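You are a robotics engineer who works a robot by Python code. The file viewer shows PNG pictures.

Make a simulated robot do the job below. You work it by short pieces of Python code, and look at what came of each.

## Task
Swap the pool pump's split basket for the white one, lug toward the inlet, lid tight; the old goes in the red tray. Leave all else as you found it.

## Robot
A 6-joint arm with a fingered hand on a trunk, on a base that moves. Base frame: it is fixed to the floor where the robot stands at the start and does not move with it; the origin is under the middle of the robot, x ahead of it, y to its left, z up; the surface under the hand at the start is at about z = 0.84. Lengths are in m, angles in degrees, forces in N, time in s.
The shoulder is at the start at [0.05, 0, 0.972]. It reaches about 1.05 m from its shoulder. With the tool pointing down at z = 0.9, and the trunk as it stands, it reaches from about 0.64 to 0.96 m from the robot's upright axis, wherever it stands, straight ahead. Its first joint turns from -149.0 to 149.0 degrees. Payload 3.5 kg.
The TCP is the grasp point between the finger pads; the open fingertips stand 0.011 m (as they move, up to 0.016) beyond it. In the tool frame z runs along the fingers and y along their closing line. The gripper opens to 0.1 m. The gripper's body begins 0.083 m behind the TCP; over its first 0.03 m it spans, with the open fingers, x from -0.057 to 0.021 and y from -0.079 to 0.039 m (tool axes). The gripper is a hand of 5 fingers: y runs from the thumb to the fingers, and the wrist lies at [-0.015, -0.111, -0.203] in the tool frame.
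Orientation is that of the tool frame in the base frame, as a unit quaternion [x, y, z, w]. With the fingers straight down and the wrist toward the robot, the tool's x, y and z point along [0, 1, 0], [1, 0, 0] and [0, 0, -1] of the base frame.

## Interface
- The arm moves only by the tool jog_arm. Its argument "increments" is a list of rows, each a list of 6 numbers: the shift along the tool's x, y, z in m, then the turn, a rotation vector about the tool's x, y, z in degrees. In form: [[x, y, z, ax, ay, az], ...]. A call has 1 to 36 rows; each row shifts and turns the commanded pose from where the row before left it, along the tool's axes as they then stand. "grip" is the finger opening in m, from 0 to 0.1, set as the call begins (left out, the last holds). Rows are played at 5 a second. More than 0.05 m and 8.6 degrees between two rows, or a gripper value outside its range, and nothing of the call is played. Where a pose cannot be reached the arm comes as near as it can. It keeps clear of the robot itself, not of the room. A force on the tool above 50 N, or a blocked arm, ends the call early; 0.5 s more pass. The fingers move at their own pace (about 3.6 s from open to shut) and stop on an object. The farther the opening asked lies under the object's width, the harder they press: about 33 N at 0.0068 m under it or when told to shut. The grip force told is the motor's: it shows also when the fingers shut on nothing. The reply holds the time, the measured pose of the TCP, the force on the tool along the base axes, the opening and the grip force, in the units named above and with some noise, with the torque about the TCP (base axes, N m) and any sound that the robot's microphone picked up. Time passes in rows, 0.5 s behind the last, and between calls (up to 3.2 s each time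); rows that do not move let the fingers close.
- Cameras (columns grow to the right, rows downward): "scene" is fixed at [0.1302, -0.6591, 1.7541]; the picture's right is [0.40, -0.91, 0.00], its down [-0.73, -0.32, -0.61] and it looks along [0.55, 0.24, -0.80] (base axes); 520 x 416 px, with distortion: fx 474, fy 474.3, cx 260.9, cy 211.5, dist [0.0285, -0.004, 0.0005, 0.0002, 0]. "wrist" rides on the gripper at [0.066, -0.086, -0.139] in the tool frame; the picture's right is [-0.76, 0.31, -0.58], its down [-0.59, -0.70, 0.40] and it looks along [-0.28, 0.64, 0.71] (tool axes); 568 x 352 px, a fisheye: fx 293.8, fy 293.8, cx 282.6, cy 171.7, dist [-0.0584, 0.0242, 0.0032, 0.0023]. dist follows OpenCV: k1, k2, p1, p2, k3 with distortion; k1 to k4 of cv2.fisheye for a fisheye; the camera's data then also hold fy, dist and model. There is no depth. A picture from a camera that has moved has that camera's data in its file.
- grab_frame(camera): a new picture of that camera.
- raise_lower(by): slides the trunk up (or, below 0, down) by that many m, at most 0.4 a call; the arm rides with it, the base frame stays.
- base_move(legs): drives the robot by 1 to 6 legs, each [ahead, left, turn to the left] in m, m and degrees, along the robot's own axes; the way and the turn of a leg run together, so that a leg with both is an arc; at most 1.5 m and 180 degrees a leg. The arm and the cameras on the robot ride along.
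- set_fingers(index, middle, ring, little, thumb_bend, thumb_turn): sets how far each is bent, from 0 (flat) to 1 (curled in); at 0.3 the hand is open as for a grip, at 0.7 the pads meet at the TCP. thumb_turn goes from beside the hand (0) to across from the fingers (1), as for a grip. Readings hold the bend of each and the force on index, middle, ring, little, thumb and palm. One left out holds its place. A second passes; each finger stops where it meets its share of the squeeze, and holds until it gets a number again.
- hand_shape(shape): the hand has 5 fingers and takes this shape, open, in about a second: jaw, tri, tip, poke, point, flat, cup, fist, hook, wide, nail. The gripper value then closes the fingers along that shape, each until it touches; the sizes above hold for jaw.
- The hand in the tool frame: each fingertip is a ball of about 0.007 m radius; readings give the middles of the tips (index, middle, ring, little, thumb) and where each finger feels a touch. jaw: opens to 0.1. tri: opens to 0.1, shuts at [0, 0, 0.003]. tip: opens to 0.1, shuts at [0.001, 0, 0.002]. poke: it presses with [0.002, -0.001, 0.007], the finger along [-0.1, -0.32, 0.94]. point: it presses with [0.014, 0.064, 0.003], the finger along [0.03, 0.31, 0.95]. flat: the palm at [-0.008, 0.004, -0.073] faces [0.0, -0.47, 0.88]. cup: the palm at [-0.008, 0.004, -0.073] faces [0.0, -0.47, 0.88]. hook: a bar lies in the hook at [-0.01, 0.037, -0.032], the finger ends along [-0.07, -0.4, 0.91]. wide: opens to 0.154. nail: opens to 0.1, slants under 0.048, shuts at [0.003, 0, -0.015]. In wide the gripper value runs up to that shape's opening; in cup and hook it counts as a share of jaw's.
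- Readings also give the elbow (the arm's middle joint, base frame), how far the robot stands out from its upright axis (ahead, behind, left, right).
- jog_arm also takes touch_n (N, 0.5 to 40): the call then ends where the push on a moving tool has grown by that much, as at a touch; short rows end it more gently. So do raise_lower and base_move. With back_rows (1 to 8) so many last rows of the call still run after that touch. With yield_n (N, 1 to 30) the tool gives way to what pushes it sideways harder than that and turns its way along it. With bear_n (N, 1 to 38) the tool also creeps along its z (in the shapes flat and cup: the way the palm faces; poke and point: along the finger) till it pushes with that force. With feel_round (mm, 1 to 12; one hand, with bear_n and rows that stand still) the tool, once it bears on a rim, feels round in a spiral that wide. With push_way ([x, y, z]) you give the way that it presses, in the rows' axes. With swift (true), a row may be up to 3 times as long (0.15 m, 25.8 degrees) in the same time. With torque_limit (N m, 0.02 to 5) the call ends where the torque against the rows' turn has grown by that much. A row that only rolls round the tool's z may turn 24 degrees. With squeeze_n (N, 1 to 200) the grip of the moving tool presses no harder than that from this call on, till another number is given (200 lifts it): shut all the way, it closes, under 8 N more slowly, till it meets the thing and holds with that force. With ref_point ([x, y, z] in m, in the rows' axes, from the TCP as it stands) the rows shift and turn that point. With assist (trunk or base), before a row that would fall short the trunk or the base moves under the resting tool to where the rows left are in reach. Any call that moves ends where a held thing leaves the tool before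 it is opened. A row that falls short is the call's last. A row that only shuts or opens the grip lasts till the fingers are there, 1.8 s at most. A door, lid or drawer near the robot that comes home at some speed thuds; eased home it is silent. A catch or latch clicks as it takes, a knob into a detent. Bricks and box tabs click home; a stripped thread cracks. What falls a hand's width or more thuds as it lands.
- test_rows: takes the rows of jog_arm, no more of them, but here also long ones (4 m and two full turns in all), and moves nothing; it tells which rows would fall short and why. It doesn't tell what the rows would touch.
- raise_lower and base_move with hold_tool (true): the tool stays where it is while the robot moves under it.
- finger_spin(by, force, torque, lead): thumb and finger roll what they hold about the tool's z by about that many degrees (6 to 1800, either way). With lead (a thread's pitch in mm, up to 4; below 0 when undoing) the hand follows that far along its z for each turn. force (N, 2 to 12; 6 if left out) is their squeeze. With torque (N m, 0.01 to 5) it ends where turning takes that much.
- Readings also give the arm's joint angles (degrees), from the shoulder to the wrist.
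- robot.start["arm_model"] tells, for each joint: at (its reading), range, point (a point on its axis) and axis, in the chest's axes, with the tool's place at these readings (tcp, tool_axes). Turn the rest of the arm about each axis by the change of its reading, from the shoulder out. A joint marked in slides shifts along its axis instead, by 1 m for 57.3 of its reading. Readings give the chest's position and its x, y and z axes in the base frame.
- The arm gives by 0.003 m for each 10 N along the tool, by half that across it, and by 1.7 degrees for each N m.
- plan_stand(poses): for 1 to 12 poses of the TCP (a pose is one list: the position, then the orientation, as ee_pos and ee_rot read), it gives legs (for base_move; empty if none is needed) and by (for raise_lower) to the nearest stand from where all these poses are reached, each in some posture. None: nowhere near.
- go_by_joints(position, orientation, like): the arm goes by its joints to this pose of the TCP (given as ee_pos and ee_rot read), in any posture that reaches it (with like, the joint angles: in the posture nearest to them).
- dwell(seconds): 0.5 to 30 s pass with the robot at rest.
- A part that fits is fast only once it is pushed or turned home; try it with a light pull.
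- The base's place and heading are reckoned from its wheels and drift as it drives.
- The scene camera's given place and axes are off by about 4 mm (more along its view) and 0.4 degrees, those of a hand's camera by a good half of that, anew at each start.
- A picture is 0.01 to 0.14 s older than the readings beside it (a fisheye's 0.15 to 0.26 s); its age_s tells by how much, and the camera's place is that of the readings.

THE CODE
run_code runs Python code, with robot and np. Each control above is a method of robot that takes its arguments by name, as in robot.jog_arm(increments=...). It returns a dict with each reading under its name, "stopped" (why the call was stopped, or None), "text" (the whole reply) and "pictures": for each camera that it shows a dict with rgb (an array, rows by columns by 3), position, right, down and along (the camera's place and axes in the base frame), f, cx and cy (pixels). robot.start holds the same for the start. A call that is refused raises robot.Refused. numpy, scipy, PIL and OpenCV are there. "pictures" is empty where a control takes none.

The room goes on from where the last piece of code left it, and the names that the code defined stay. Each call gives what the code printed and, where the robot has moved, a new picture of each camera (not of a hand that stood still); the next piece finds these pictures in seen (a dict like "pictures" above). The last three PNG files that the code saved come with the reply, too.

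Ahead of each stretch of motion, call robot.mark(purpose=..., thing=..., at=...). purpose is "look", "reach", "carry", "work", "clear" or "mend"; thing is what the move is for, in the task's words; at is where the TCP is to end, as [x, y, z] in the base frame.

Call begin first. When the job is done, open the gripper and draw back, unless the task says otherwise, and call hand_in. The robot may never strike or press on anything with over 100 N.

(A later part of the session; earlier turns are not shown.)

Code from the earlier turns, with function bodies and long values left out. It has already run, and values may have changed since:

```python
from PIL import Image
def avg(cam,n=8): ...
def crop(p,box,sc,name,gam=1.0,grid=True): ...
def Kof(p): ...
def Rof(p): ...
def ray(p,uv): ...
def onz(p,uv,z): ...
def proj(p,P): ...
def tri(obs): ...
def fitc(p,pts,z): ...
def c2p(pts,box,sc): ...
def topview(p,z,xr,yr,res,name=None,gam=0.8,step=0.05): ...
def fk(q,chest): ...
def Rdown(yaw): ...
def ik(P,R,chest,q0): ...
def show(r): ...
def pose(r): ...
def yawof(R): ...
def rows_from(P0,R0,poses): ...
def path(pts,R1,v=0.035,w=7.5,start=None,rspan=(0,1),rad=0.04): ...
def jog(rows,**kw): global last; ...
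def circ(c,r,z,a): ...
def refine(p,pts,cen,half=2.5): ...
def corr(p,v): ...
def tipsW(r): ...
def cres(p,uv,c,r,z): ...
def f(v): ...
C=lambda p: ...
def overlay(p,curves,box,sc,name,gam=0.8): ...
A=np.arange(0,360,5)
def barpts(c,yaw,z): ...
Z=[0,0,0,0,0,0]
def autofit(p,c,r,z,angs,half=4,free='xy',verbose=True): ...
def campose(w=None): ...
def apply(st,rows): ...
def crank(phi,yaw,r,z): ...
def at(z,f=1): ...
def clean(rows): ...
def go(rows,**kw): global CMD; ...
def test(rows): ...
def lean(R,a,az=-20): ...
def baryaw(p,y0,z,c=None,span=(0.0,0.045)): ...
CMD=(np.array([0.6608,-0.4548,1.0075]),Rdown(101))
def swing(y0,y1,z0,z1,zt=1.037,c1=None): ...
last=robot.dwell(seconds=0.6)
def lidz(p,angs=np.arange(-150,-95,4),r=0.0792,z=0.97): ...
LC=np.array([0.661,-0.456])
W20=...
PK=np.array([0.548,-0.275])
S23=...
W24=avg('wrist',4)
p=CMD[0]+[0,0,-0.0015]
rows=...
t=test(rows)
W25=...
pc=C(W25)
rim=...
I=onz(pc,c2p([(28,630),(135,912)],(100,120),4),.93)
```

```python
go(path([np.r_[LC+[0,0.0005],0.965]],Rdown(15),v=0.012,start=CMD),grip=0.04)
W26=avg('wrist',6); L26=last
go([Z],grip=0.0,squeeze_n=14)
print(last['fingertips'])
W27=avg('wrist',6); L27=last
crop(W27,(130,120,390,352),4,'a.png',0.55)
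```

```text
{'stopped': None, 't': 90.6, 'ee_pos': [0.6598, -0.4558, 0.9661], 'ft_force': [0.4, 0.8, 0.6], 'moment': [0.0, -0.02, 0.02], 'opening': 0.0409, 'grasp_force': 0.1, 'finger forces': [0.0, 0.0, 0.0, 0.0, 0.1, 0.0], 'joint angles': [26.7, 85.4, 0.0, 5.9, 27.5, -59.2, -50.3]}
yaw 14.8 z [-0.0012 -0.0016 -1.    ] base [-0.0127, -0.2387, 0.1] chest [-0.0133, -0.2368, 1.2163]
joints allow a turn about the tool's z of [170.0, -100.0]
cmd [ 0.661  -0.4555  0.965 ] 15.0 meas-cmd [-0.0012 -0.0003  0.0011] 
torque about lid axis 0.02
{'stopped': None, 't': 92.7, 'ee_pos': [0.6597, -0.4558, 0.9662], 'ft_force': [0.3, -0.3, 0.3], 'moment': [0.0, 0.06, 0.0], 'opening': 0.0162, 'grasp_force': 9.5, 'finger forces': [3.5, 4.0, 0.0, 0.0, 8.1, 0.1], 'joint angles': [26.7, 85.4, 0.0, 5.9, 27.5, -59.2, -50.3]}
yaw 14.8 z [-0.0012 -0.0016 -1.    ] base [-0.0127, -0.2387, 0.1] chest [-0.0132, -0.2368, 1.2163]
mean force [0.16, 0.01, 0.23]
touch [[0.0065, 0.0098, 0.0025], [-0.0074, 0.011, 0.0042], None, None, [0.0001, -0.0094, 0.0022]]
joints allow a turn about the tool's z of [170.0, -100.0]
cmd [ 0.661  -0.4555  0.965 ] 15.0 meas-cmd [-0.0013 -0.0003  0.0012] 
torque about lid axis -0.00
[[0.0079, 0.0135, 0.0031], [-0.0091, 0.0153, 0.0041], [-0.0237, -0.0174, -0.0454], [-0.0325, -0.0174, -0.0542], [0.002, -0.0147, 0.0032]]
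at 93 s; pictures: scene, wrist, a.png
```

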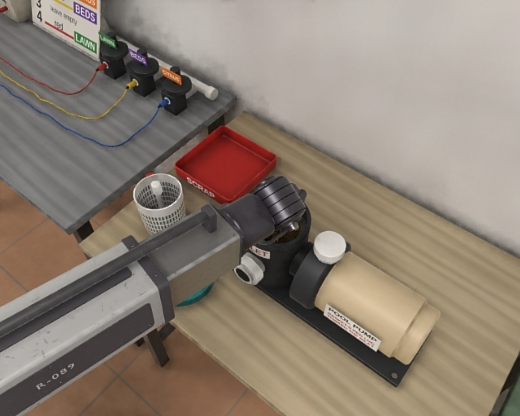

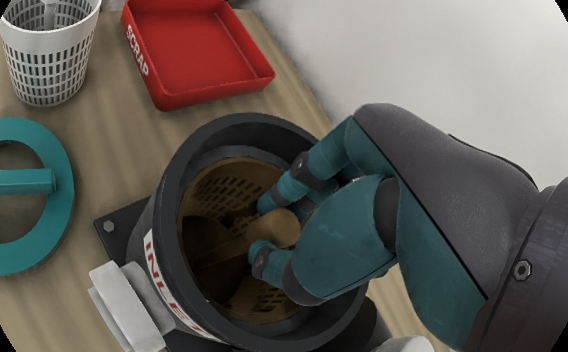

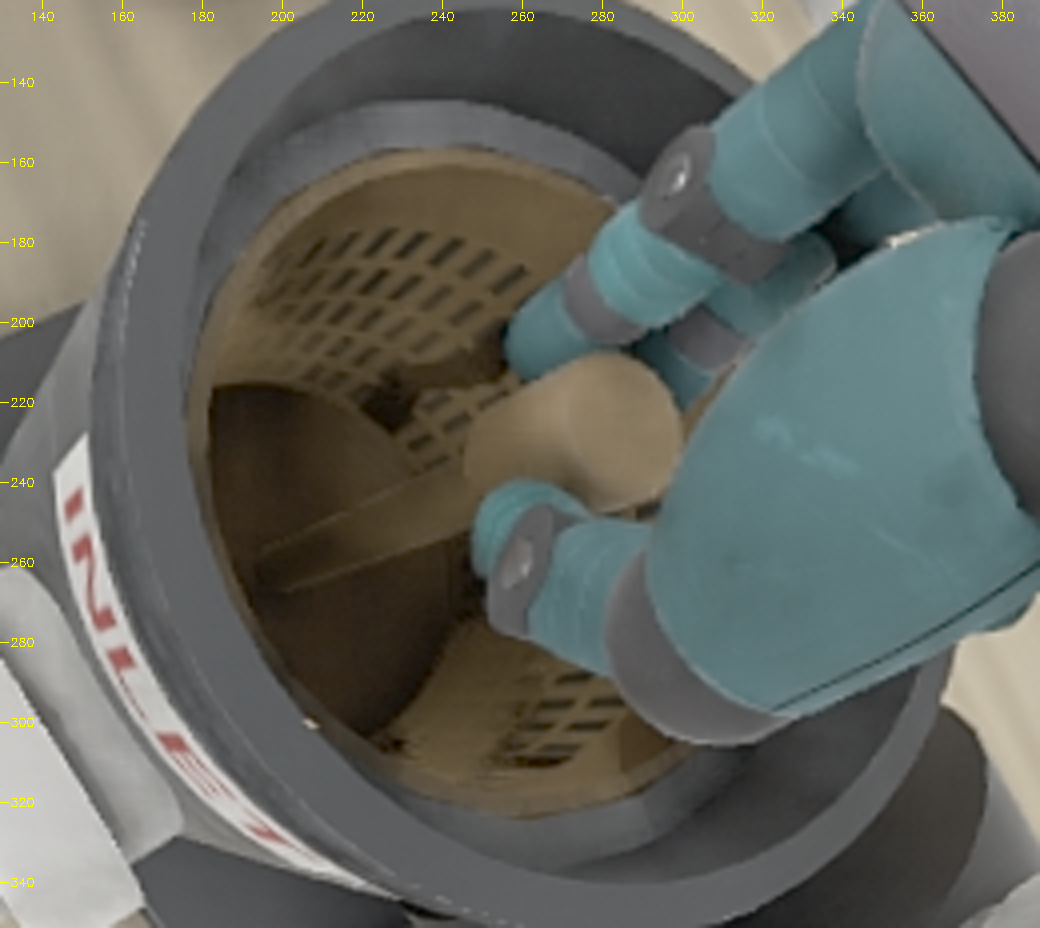

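```python
TR=np.array([0.875,-0.223])
robot.mark(purpose='carry',thing='split basket',at=[*TR,0.94])
zs=[0.965,0.969,0.977,0.989,1.005,1.023,1.042,1.061,1.08,1.099,1.118,1.135]
rows=rows_from(*CMD,[(np.r_[CMD[0][:2],z],Rdown(15-15*max(0,z-1.005)/0.13)) for z in zs]); t=test(rows); print(t)
if t.startswith('every'):
    go(rows); print(last['fingertips']); W28=avg('wrist',6); S28=avg('scene',6)
    crop(W28,(100,120,390,352),4,'a.png',0.55)
```

```text
every row is in reach
{'stopped': None, 't': 96.4, 'ee_pos': [0.6619, -0.4555, 1.1386], 'ft_force': [0.3, -0.6, -1.8], 'moment': [0.02, 0.02, 0.02], 'opening': 0.0162, 'grasp_force': 13.9, 'finger forces': [5.7, 6.6, 0.1, 0.0, 12.8, 0.0], 'joint angles': [24.4, 102.6, 0.0, 5.5, 15.2, -68.9, -25.5]}
yaw -0.2 z [-0.0014 -0.0014 -1.    ] base [-0.0127, -0.2387, 0.1] chest [-0.0132, -0.2368, 1.2163]
touch [[0.0063, 0.0099, 0.0032], [-0.0064, 0.0111, 0.0026], None, None, [0.0005, -0.0091, 0.0015]]
joints allow a turn about the tool's z of [120.0, -40.0]
cmd [ 0.661  -0.4555  1.135 ] -0.0 meas-cmd [0.0009 0.     0.0036] 
torque about lid axis 0.02
[[0.0096, 0.0139, 0.0026], [-0.0095, 0.0148, 0.0033], [-0.0237, -0.0193, -0.0547], [-0.0319, -0.0165, -0.0633], [-0.0002, -0.0139, 0.0014]]
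at 96 s; pictures: scene, wrist, a.png
```

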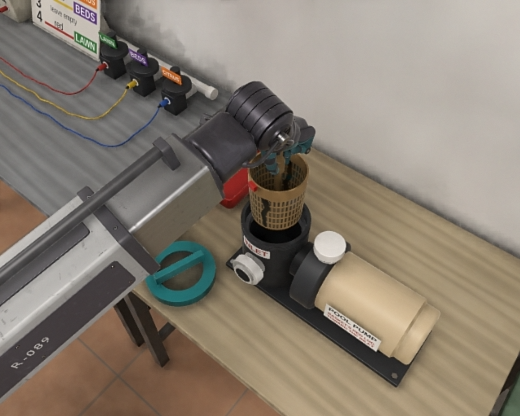

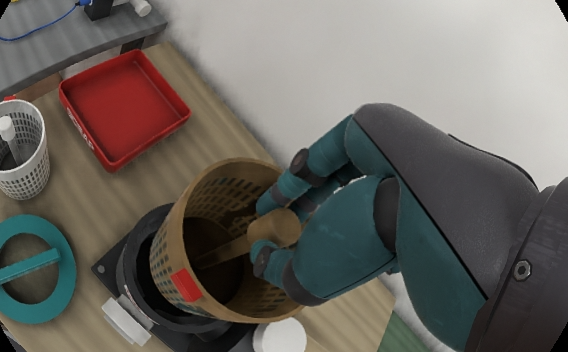

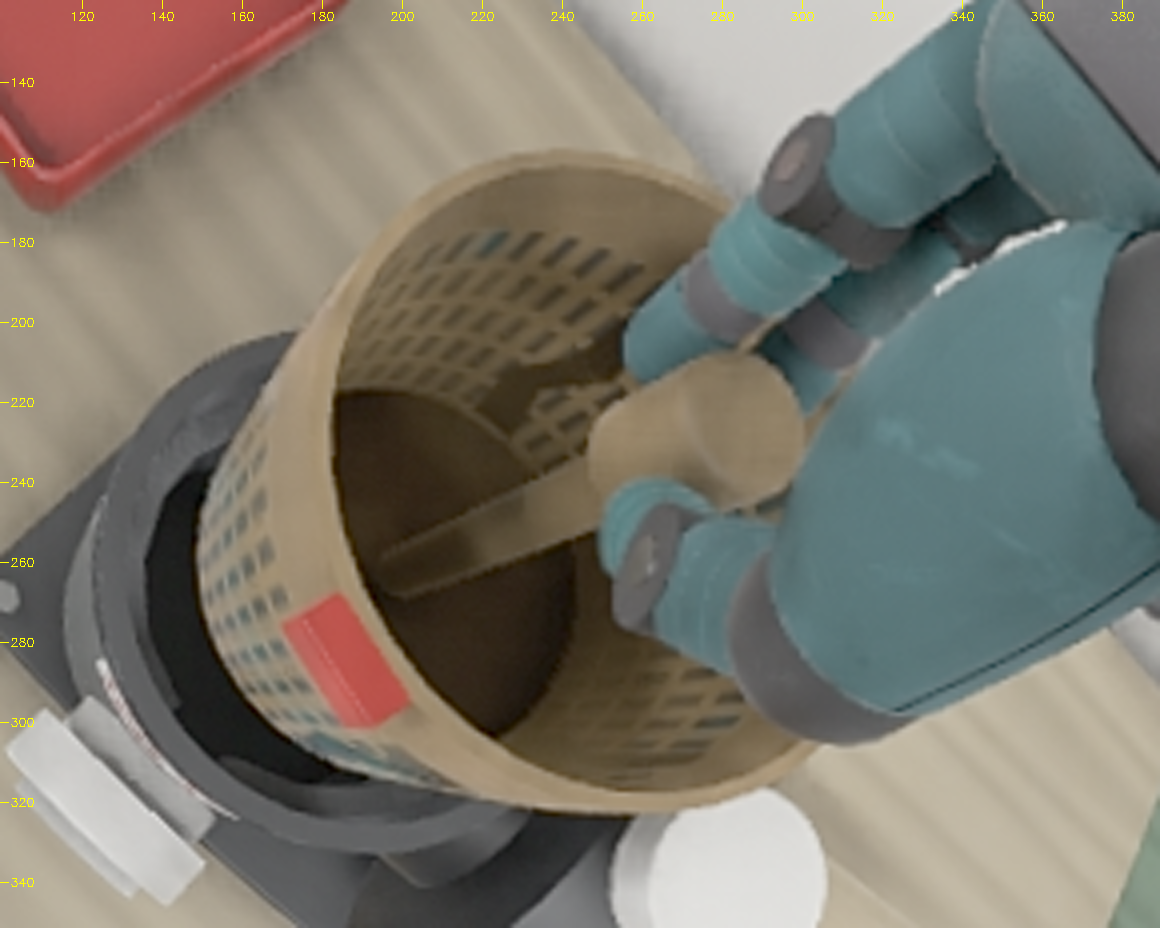

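```python
pc=C(W28); c,_,_=autofit(W28,LC,.071,.983,np.r_[np.arange(50,100,4),np.arange(185,225,4)])
N=onz(pc,c2p([(180,703),(221,759)],(100,120),4),.953); print(np.degrees(np.arctan2(*(N[:,:2]-c).T[::-1])),np.linalg.norm(N[:,:2]-c,axis=1))
topview(pc,.953,(.58,.74),(-.536,-.376),.0002,'a.png',0.45,0.02)
rows=path([[0.78,-0.33,1.14],np.r_[TR,1.05],np.r_[TR,0.957]],Rdown(-45),v=0.035,start=CMD,rspan=(0.05,0.9),rad=0.05)
t=test(rows); print(t,len(rows))
if t.startswith('every') and go(rows):
    go([[0,0,0.005,0,0,0]]*7,touch_n=2.5)
    W29=avg('wrist',4); S29=avg('scene',6)
```

```text
fit [ 0.6576 -0.4539] 0.071 0.983 med res 0.13 23
[154.8337 173.5494] [0.0549 0.058 ]
every row is in reach 14
{'stopped': None, 't': 100.4, 'ee_pos': [0.8742, -0.2222, 0.9586], 'ft_force': [0.5, 0.8, -0.9], 'moment': [-0.02, -0.01, -0.01], 'opening': 0.0163, 'grasp_force': 14.1, 'finger forces': [6.5, 7.0, 0.0, 0.1, 12.8, 0.0], 'joint angles': [-6.4, 85.9, 0.0, 15.6, -31.6, -64.6, 59.9]}
yaw -45.2 z [-0.0022 -0.0052 -1.    ] base [-0.0127, -0.2387, 0.1] chest [-0.0126, -0.236, 1.2163]
touch [[0.0063, 0.0099, 0.0037], [-0.006, 0.0117, 0.003], None, None, [-0.0002, -0.0085, 0.0018]]
joints allow a turn about the tool's z of [30.0, -110.0]
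cmd [ 0.875 -0.223  0.957] -45.0 meas-cmd [-0.0008  0.0008  0.0016] 
torque about lid axis 0.04
{'stopped': "stopped in row 6: the force on the tool changed by as much as was asked; the commanded pose now lies on the row's line, as far along as the tool got", 't': 102.0, 'ee_pos': [0.8748, -0.2238, 0.9397], 'ft_force': [0.3, 0.5, -0.5], 'moment': [-0.03, 0.06, 0.04], 'opening': 0.0163, 'grasp_force': 13.8, 'finger forces': [6.6, 7.2, 0.1, 0.1, 13.0, 0.0], 'joint angles': [-6.3, 84.5, 0.0, 15.8, -32.0, -63.4, 60.6]}
yaw -45.2 z [-0.0022 -0.0052 -1.    ] base [-0.0127, -0.2387, 0.1] chest [-0.0127, -0.236, 1.2163]
touch [[0.0061, 0.0103, 0.0036], [-0.0068, 0.011, 0.003], None, None, [-0.0004, -0.0092, 0.0019]]
joints allow a turn about the tool's z of [30.0, -110.0]
stopped in row 6 the force on the tool changed by as much as was asked; the commanded pose now lies on the row's line, as far along as the tool got
cmd [ 0.8739 -0.2233  0.9397] -45.2 meas-cmd [ 0.0009 -0.0005 -0.    ] SHORT
torque about lid axis 0.08
at 102 s; pictures: scene, wrist, a.png
```

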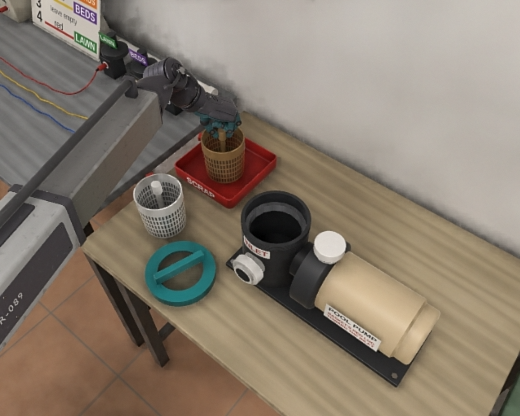

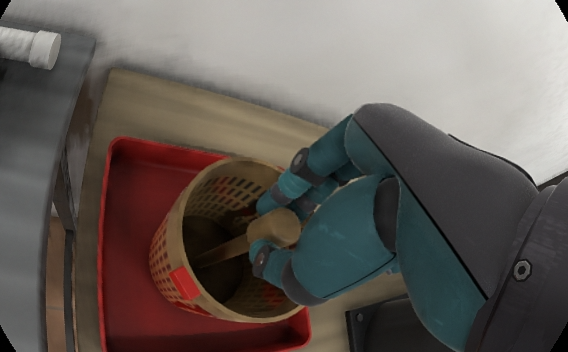

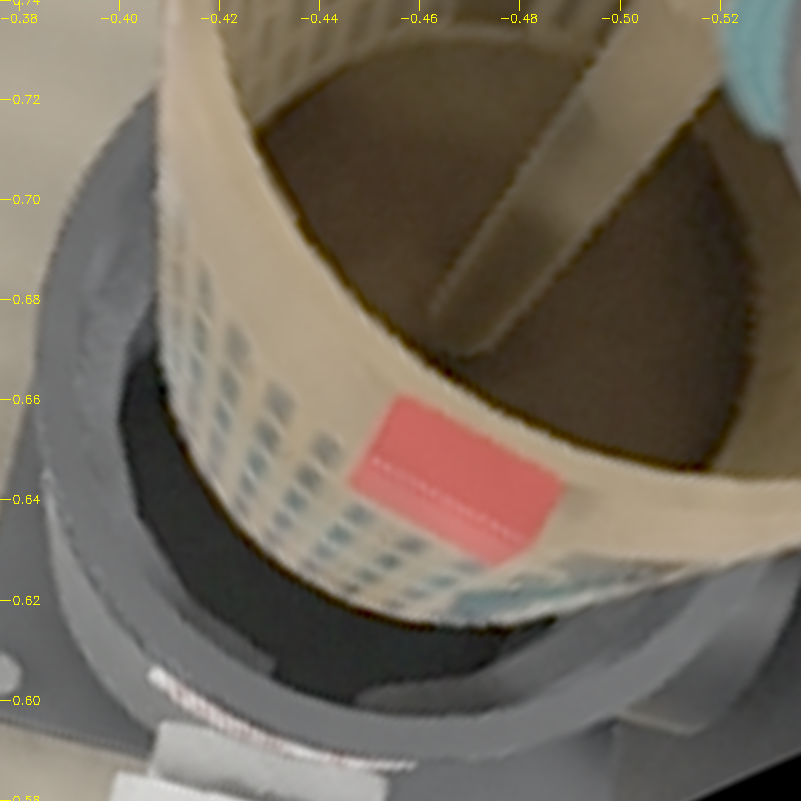

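```python
WB=np.array([0.662,-0.164])
robot.mark(purpose='clear',thing='split basket',at=[*TR,0.98])
go([[0,0,0.001,0,0,0],Z],grip=0.044)
robot.mark(purpose='reach',thing='white basket',at=[*WB,0.936])
rows=path([np.r_[CMD[0][:2],1.0],np.r_[WB,1.0],np.r_[WB,0.972]],Rdown(-98.4),v=0.03,start=CMD,rspan=(0.15,0.92),rad=0.03)
t=test(rows); print(t,len(rows))
if t.startswith('every') and go(rows):
    W30=avg('wrist',8); L30=last; print(campose(W30)[0])
    overlay(W30,[circ(WB,.0555,.922,A),circ(WB,.011,.947,A[::4]),tipsW(last)],(100,120,360,352),4,'a.png',0.9)
```

```text
{'stopped': None, 't': 103.9, 'ee_pos': [0.8737, -0.2227, 0.9384], 'ft_force': [-0.5, -0.7, -0.8], 'moment': [0.0, 0.03, 0.04], 'opening': 0.0455, 'grasp_force': 0.2, 'finger forces': [0.0, 0.0, 0.0, 0.0, 0.1, 0.0], 'joint angles': [-6.3, 84.4, 0.0, 15.8, -32.0, -63.3, 60.6]}
yaw -45.2 z [-0.0022 -0.0052 -1.    ] base [-0.0127, -0.2387, 0.1] chest [-0.0127, -0.236, 1.2163]
joints allow a turn about the tool's z of [30.0, -110.0]
cmd [ 0.8739 -0.2233  0.9387] -45.2 meas-cmd [-0.0002  0.0006 -0.0003] 
torque about lid axis 0.01
every row is in reach 11
{'stopped': None, 't': 106.5, 'ee_pos': [0.6619, -0.164, 0.9741], 'ft_force': [0.6, 0.8, -0.1], 'moment': [0.0, 0.02, 0.04], 'opening': 0.0455, 'grasp_force': 0.0, 'finger forces': [0.0, 0.0, 0.0, 0.1, 0.1, 0.0], 'joint angles': [-16.4, 86.6, 0.0, 9.9, -34.0, -101.8, 112.2]}
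yaw -98.5 z [-0.0001 -0.002  -1.    ] base [-0.0127, -0.2387, 0.1] chest [-0.0114, -0.2361, 1.2149]
joints allow a turn about the tool's z of [30.0, -240.0]
cmd [ 0.662 -0.164  0.972] -98.4 meas-cmd [-0.0001 -0.      0.0021] 
torque about lid axis -0.13
[ 0.662  -0.1632  0.9736]
at 106 s; pictures: scene, wrist, a.png
```

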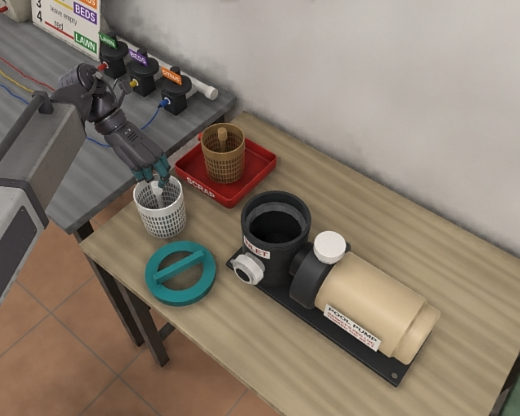

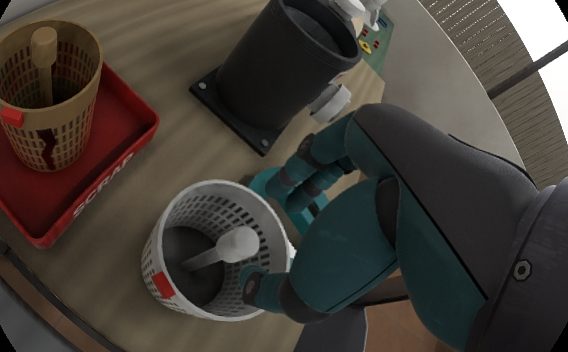

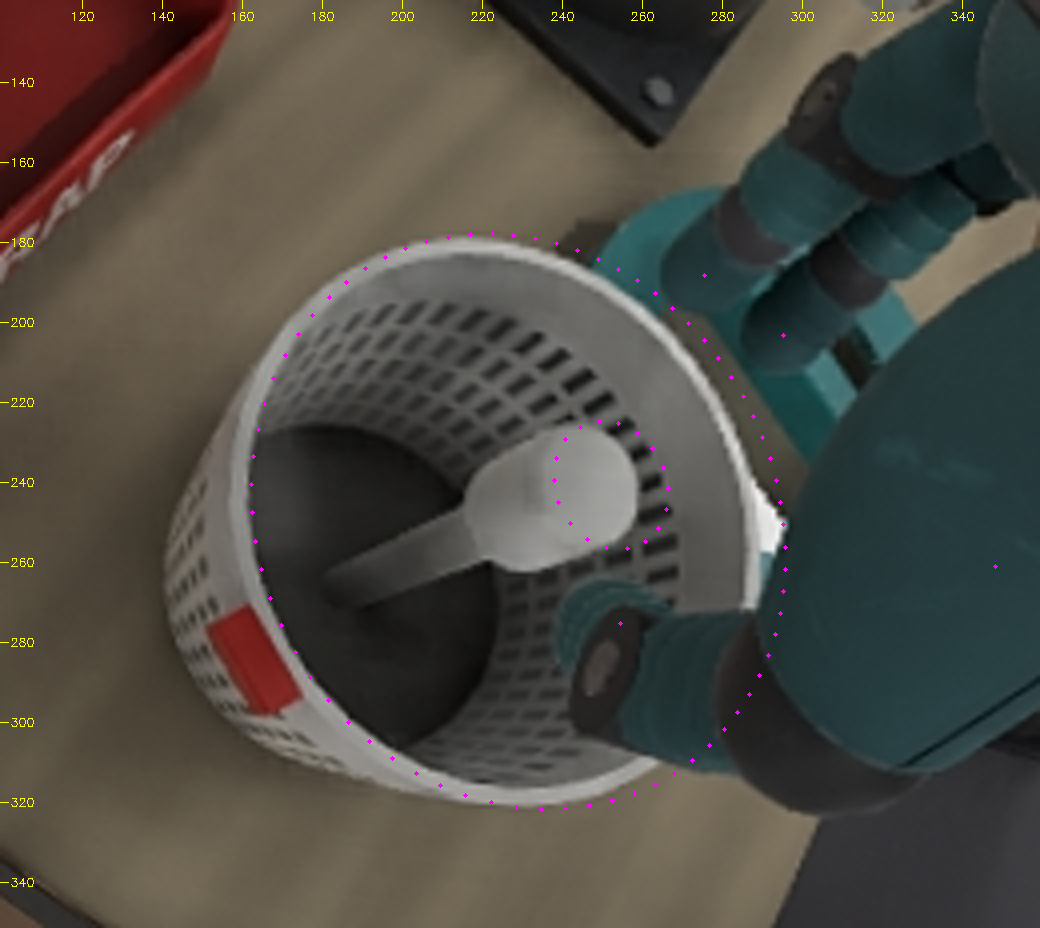

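```python
go(path([np.r_[WB+[0,0.0005],0.9312]],Rdown(-99),v=0.012,start=CMD),grip=0.036)
W31=avg('wrist',6)
go([Z,Z],grip=0.0,squeeze_n=14)
print(last['fingertips'])
W32=avg('wrist',6); L32=last
Image.fromarray(np.hstack([crop(w,(140,140,320,340),3,None,g) for w,g in((W28,.55),(W31,.9),(W32,.9))])).save('a.png')
```

```text
{'stopped': None, 't': 107.8, 'ee_pos': [0.6618, -0.1633, 0.9314], 'ft_force': [0.4, -0.1, 0.4], 'moment': [-0.02, 0.02, 0.02], 'opening': 0.0359, 'grasp_force': 0.1, 'finger forces': [0.0, 0.1, 0.0, 0.0, 0.1, 0.0], 'joint angles': [-16.5, 82.9, 0.0, 10.2, -33.4, -99.1, 114.7]}
yaw -98.9 z [-0.0002 -0.002  -1.    ] base [-0.0127, -0.2387, 0.1] chest [-0.0115, -0.2361, 1.2149]
joints allow a turn about the tool's z of [40.0, -250.0]
cmd [ 0.662  -0.1635  0.9312] -99.0 meas-cmd [-0.0002  0.0002  0.0002] 
torque about lid axis -0.10
{'stopped': None, 't': 109.9, 'ee_pos': [0.6619, -0.1632, 0.9311], 'ft_force': [0.2, 0.8, 0.3], 'moment': [-0.03, -0.01, 0.0], 'opening': 0.0159, 'grasp_force': 9.8, 'finger forces': [4.9, 4.2, 0.1, 0.0, 8.8, 0.0], 'joint angles': [-16.5, 82.9, 0.0, 10.2, -33.5, -99.1, 114.7]}
yaw -98.7 z [ 0. -0. -1.] base [-0.0127, -0.2387, 0.1] chest [-0.0114, -0.2361, 1.2149]
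mean force [-0.01, 0.07, 0.21]
touch [[0.0059, 0.0116, 0.0036], [-0.006, 0.01, 0.0035], None, None, [0.0005, -0.0103, 0.0033]]
joints allow a turn about the tool's z of [40.0, -250.0]
cmd [ 0.662  -0.1635  0.9312] -99.0 meas-cmd [-0.0001  0.0003 -0.0001] 
torque about lid axis 0.00
[[0.0096, 0.0148, 0.0036], [-0.0089, 0.0137, 0.0033], [-0.0231, -0.0192, -0.0492], [-0.0316, -0.0194, -0.0578], [-0.0002, -0.0153, 0.0025]]
at 110 s; pictures: scene, wrist, a.png
```

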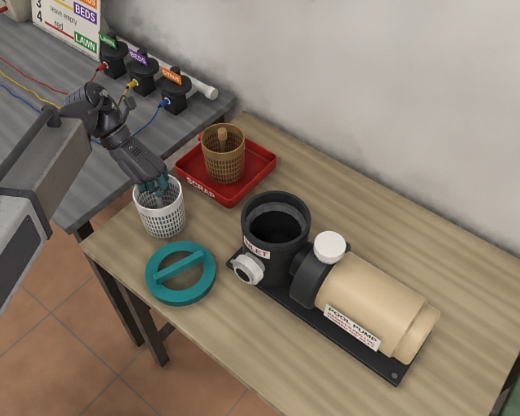

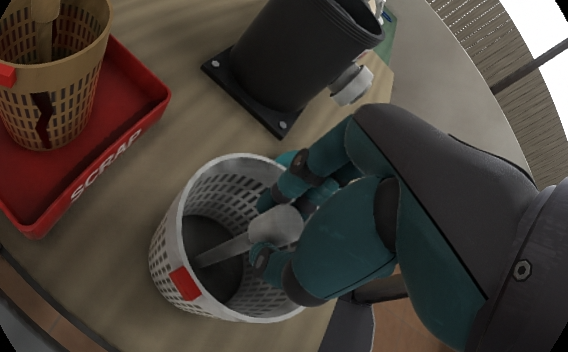

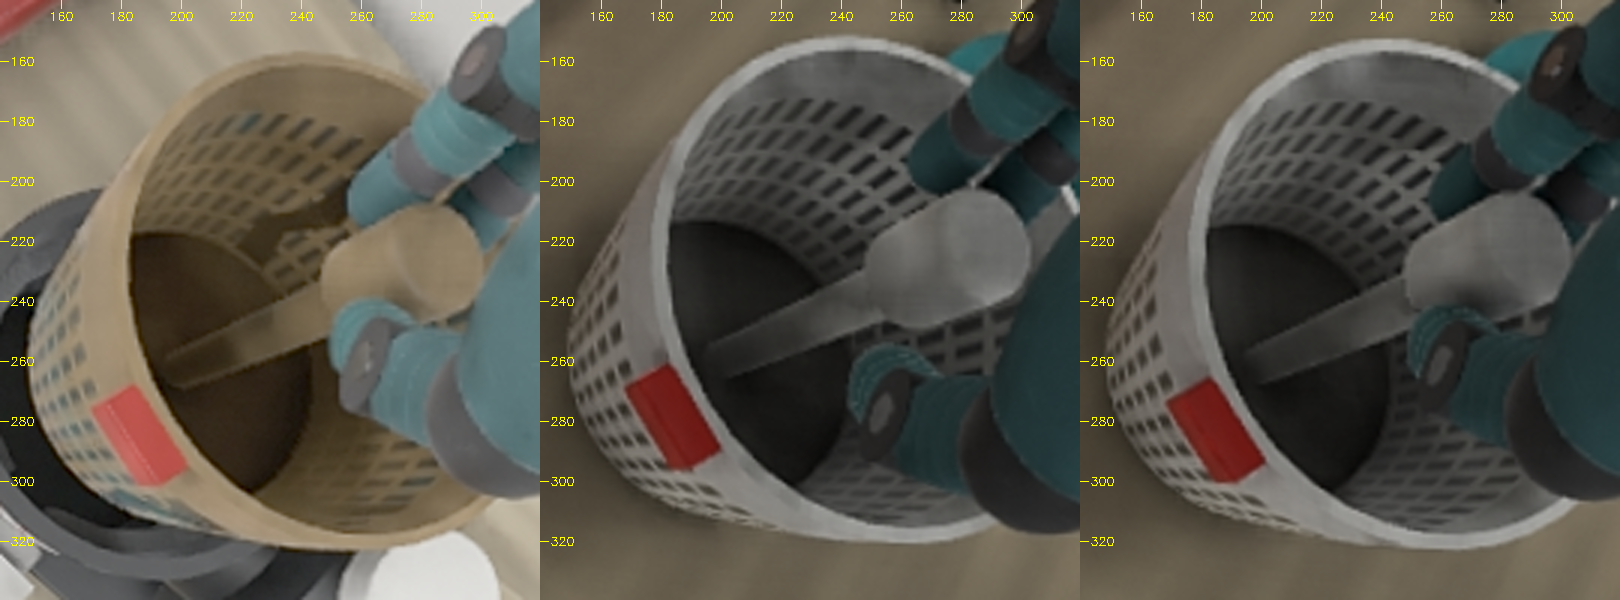

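```python
PC=np.array([0.6605,-0.4555])
robot.mark(purpose='carry',thing='white basket',at=[*PC,0.965])
rows=[Z]+path([np.r_[WB,1.05],[0.661,-0.29,1.148],np.r_[PC,1.148],np.r_[PC,1.127]],Rdown(15),v=0.03,w=8,start=CMD,rspan=(0.06,0.93),rad=0.04)
t=test(rows); print(t,len(rows))
if t.startswith('every') and go(rows):
    W33=avg('wrist',8); S33=avg('scene',8); L33=last; print(campose(W33)[0],last['fingertips'])
    Image.fromarray(np.hstack([crop(w,(110,140,320,352),4,None,g) for w,g in((W28,.55),(W33,.55))])).save('a.png')
    overlay(S33,[circ(PC,.051,.995,A[::2]),circ(PC,.071,.983,A[::2])],(225,150,325,260),8,'b.png',0.7)
```

```text
every row is in reach 19
{'stopped': None, 't': 114.9, 'ee_pos': [0.662, -0.4548, 1.1257], 'ft_force': [-0.4, -0.3, -0.9], 'moment': [-0.03, 0.0, -0.02], 'opening': 0.015, 'grasp_force': 13.8, 'finger forces': [6.8, 5.6, 0.0, 0.0, 12.0, 0.0], 'joint angles': [26.7, 101.0, 0.0, 6.5, 24.8, -73.3, -43.0]}
yaw 15.0 z [-0.0004  0.0028 -1.    ] base [-0.0127, -0.2387, 0.1] chest [-0.0111, -0.2374, 1.216]
touch [[0.0064, 0.0093, 0.0042], [-0.0057, 0.0094, 0.0035], None, None, [-0.0007, -0.0096, 0.0033]]
joints allow a turn about the tool's z of [140.0, -20.0]
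cmd [ 0.6605 -0.4555  1.127 ] 15.0 meas-cmd [ 0.0015  0.0007 -0.0013] 
torque about lid axis -0.02
[ 0.66   -0.4549  1.1254] [[0.0079, 0.0142, 0.004], [-0.0087, 0.0138, 0.0023], [-0.0234, -0.0191, -0.0548], [-0.0326, -0.0174, -0.0626], [-0.0002, -0.0153, 0.0025]]
at 115 s; pictures: scene, wrist, a.png, b.png
```

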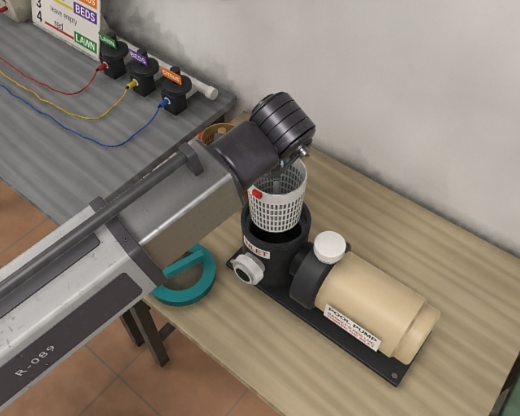

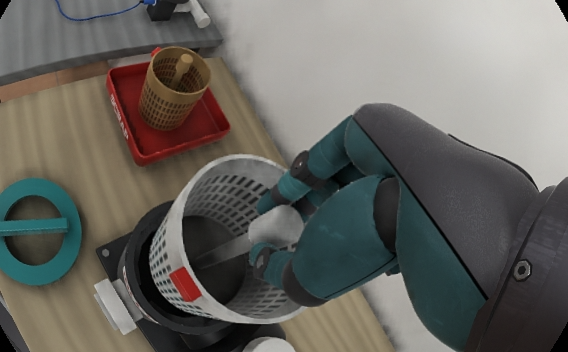

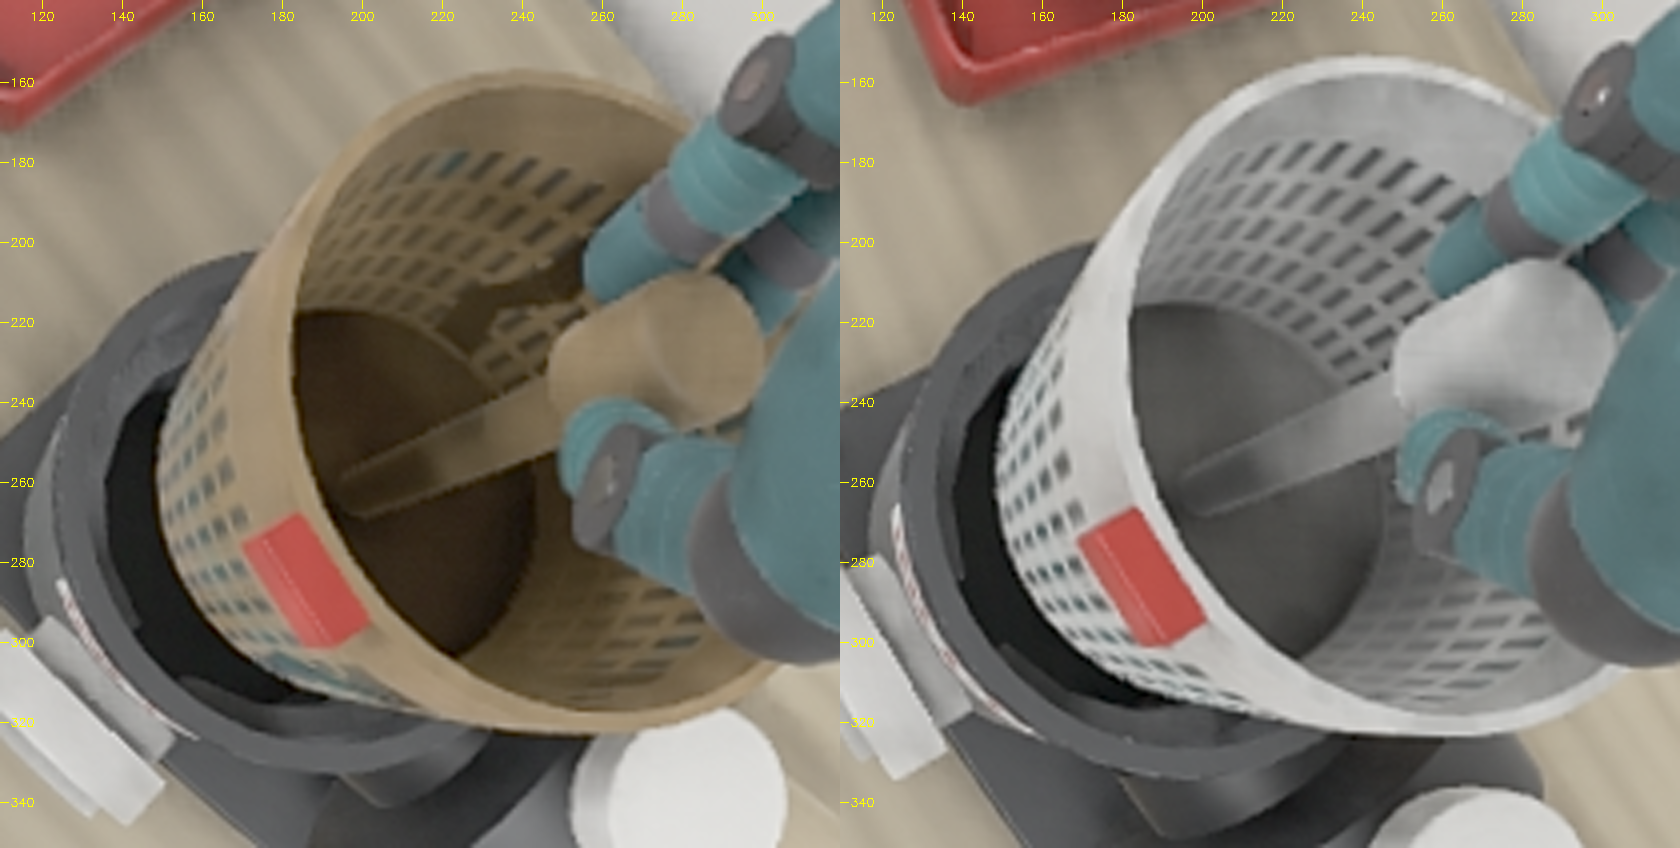

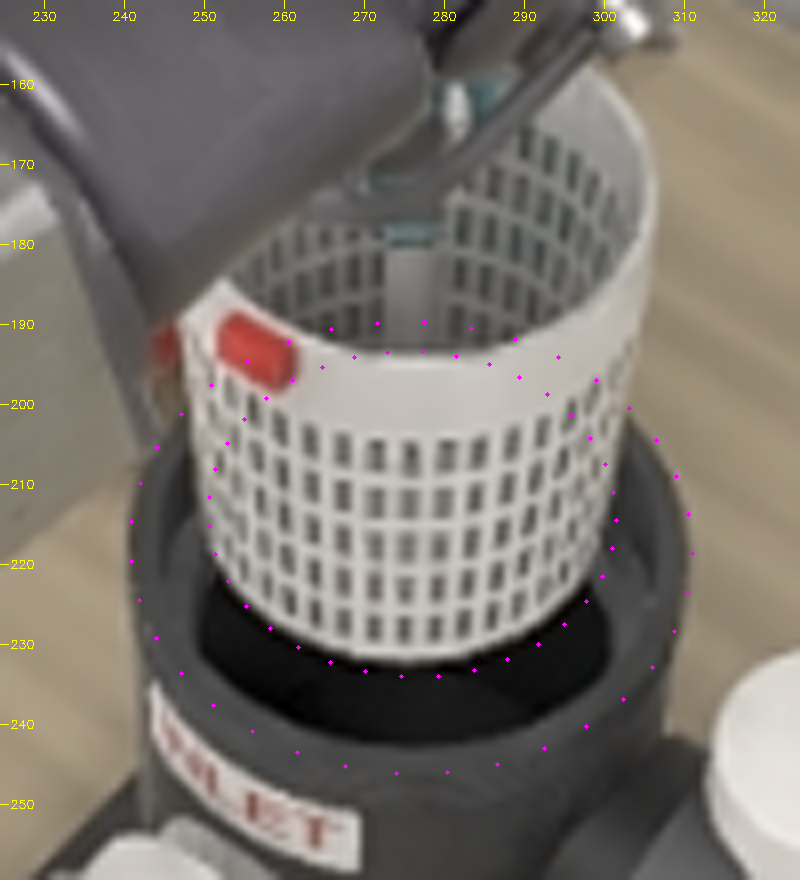

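```python
pc=C(W33); o=lambda pts:c2p(np.array(pts)-[840,0],(110,140),4)
rimw=o([(1365,55),(1250,80),(1170,155),(1460,76),(1530,120),(1440,737),(1530,724),(1600,685),(1340,724)])
cb=fitc(pc,rimw,1.113)[0]; print(cb)
Lg=onz(pc,o([(1136,507),(1207,620)]),1.112); la=np.degrees(np.arctan2(*(Lg[:,:2]-cb[:2]).T[::-1])); print(la,la.mean())
c,_,_=autofit(W33,LC,.071,.983,np.r_[np.arange(65,115,4),np.arange(195,235,4)])
N=onz(pc,o([(962,575),(1003,643)]),.953); na=np.degrees(np.arctan2(*(N[:,:2]-c).T[::-1])); print(na,na.mean())
print('bottom',fitc(pc,o([(1015,390),(995,470),(1005,545),(1040,610),(1090,660),(1150,695)]),1.0)[0])
```

```text
[ 0.6589 -0.4526  0.0557]
[157.0603 176.1824] 166.6213712924996
fit [ 0.6579 -0.4547] 0.071 0.983 med res 0.14 23
[154.7482 175.7368] 165.24249377373218
bottom [ 0.659  -0.4549  0.0517]
at 115 s; pictures: none, as the robot has not moved
```

```python
PC=np.array([0.660,-0.4562])
if go(path([np.r_[PC,1.10],np.r_[PC,1.008]],Rdown(14),v=0.014,start=CMD)):
    go([[0,0,0.005,0,0,0]]*11,touch_n=3)
    W34=avg('wrist',8); S34=avg('scene',8); print(campose(W34)[0],last['fingertips'])
    Image.fromarray(np.hstack([crop(w,(130,120,340,352),4,None,g) for w,g in((W27,.55),(W34,.55))])).save('a.png')
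```

```text
{'stopped': None, 't': 117.5, 'ee_pos': [0.661, -0.4562, 1.0077], 'ft_force': [-1.1, 0.7, -1.2], 'moment': [-0.01, -0.04, 0.0], 'opening': 0.015, 'grasp_force': 13.9, 'finger forces': [6.9, 5.5, 0.0, 0.0, 12.1, 0.0], 'joint angles': [26.8, 89.5, 0.0, 5.9, 26.5, -62.6, -47.5]}
yaw 14.1 z [-0.0019  0.004  -1.    ] base [-0.0127, -0.2387, 0.1] chest [-0.0111, -0.2374, 1.216]
touch [[0.006, 0.0105, 0.0045], [-0.0055, 0.0092, 0.0027], None, None, [0.0001, -0.0096, 0.0029]]
joints allow a turn about the tool's z of [160.0, -90.0]
cmd [ 0.66   -0.4562  1.008 ] 14.0 meas-cmd [ 0.001   0.     -0.0003] 
torque about lid axis -0.00
{'stopped': "stopped in row 11: the force on the tool changed by as much as was asked; the commanded pose now lies on the row's line, as far along as the tool got", 't': 120.3, 'ee_pos': [0.6626, -0.4572, 0.9609], 'ft_force': [0.7, 0.2, -0.1], 'moment': [0.02, -0.01, 0.0], 'opening': 0.015, 'grasp_force': 13.6, 'finger forces': [6.9, 5.8, 0.0, 0.0, 12.0, 0.1], 'joint angles': [26.8, 85.0, 0.0, 6.0, 27.7, -58.6, -49.9]}
yaw 14.1 z [-0.0019  0.004  -1.    ] base [-0.0127, -0.2387, 0.1] chest [-0.0112, -0.2374, 1.216]
touch [[0.0055, 0.01, 0.0036], [-0.006, 0.009, 0.0037], None, None, [0.0, -0.0099, 0.0024]]
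joints allow a turn about the tool's z of [170.0, -100.0]
stopped in row 11 the force on the tool changed by as much as was asked; the commanded pose now lies on the row's line, as far along as the tool got
cmd [ 0.6613 -0.4569  0.9607] 14.1 meas-cmd [ 0.0013 -0.0003  0.0002] SHORT
torque about lid axis 0.00
[ 0.66   -0.4566  0.9605] [[0.0079, 0.0142, 0.004], [-0.0087, 0.0138, 0.0023], [-0.0234, -0.0191, -0.0548], [-0.0326, -0.0174, -0.0626], [-0.0002, -0.0153, 0.0025]]
at 120 s; pictures: scene, wrist, a.png
```

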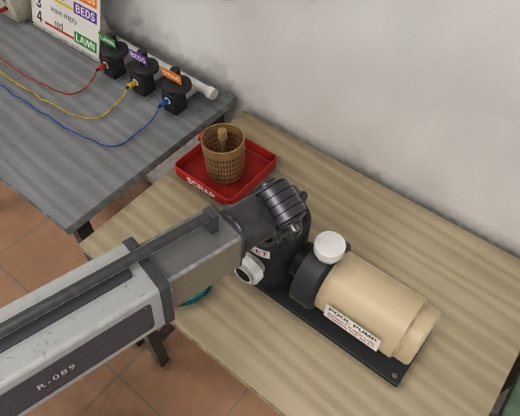

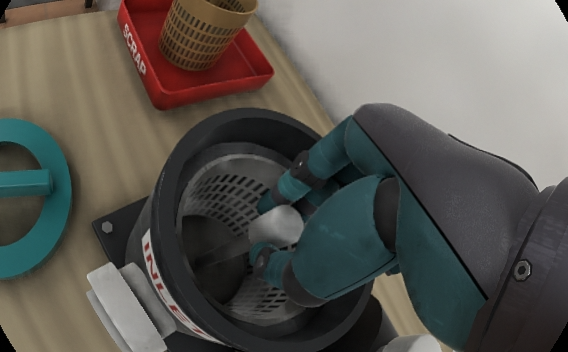

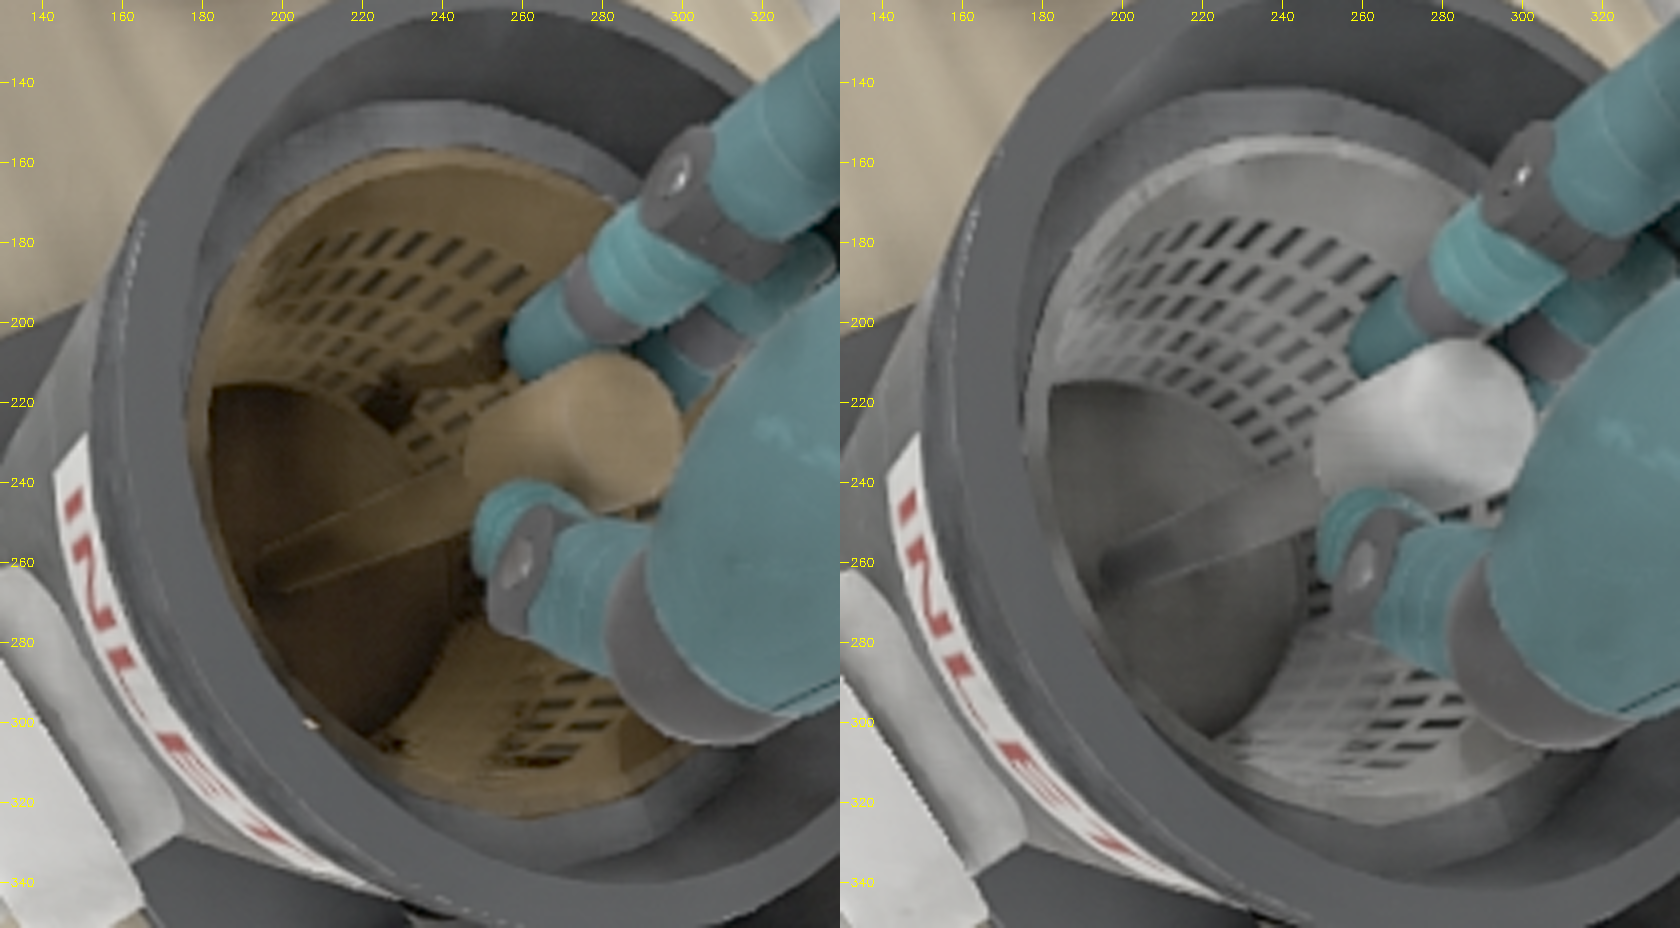

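```python
by=baryaw(W24,57,0.847,c=np.array([0.548,-0.274]),span=(0.015,0.048)); print(by,campose(W24)[0])
autofit(W24,[0.548,-0.274],.0792,.8245,np.arange(-5,70,4)+72)
print(baryaw(S29,57,0.847,c=np.array([0.548,-0.274]),span=(-0.048,0.048)))
robot.mark(purpose='clear',thing='white basket',at=[*PC,1.02])
go([[0,0,0.0005,0,0,0],Z],grip=0.04)
robot.mark(purpose='reach',thing='pump lid',at=[0.548,-0.274,0.837])
rows=path([np.r_[CMD[0][:2],1.025],[0.60,-0.355,1.03],[0.553,-0.282,0.96],[0.548,-0.274,0.88],[0.548,-0.274,0.868]],Rdown(58),v=0.032,start=CMD,rspan=(0.08,0.6),rad=0.025)
rows+=[[0,0,0.012,0,0,0],[0,0,0.011,0,0,0],[0,0,0.007,0,0,0]]
t=test(rows); print(t,len(rows))
if t.startswith('every') and go(rows):
    W35=avg('wrist',6); S35=avg('scene',10); print(campose(W35)[0])
    Image.fromarray(np.hstack([crop(w,(232,180,318,260),8,None,.6) for w in(S23,S35)])).save('a.png')
    Image.fromarray(np.hstack([crop(w,(110,110,360,352),3,None,.7) for w in(W20,W35)])).save('b.png')
```

```text
56.0 [ 0.5495 -0.2734  0.8376]
fit [ 0.5467 -0.275 ] 0.0792 0.8245 med res 0.08 19
57.0
{'stopped': None, 't': 122.1, 'ee_pos': [0.6613, -0.455, 0.9603], 'ft_force': [-0.4, 0.4, -0.9], 'moment': [0.01, -0.02, -0.01], 'opening': 0.0399, 'grasp_force': 0.1, 'finger forces': [0.0, 0.1, 0.0, 0.0, 0.1, 0.0], 'joint angles': [26.7, 84.9, 0.0, 5.9, 27.7, -58.5, -49.8]}
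yaw 14.1 z [-0.0019  0.004  -1.    ] base [-0.0127, -0.2387, 0.1] chest [-0.0112, -0.2374, 1.216]
joints allow a turn about the tool's z of [170.0, -100.0]
cmd [ 0.6613 -0.4569  0.9602] 14.1 meas-cmd [-0.      0.0019  0.0001] 
torque about lid axis -0.01
every row is in reach 16
{'stopped': None, 't': 125.8, 'ee_pos': [0.5473, -0.2732, 0.836], 'ft_force': [0.6, 0.0, 0.4], 'moment': [0.02, -0.01, -0.04], 'opening': 0.0397, 'grasp_force': 0.1, 'finger forces': [0.1, 0.0, 0.1, 0.0, 0.1, 0.0], 'joint angles': [16.6, 70.1, 0.0, 2.0, 39.5, -65.0, -90.4]}
yaw 58.1 z [-0.0006 -0.0019 -1.    ] base [-0.0127, -0.2387, 0.1] chest [-0.0114, -0.237, 1.216]
joints allow a turn about the tool's z of [10.0, -110.0]
cmd [ 0.548 -0.274  0.838] 58.0 meas-cmd [-0.0007  0.0008 -0.002 ] 
torque about lid axis -0.15
[ 0.546  -0.2727  0.8356]
at 126 s; pictures: scene, wrist, a.png, b.png
```

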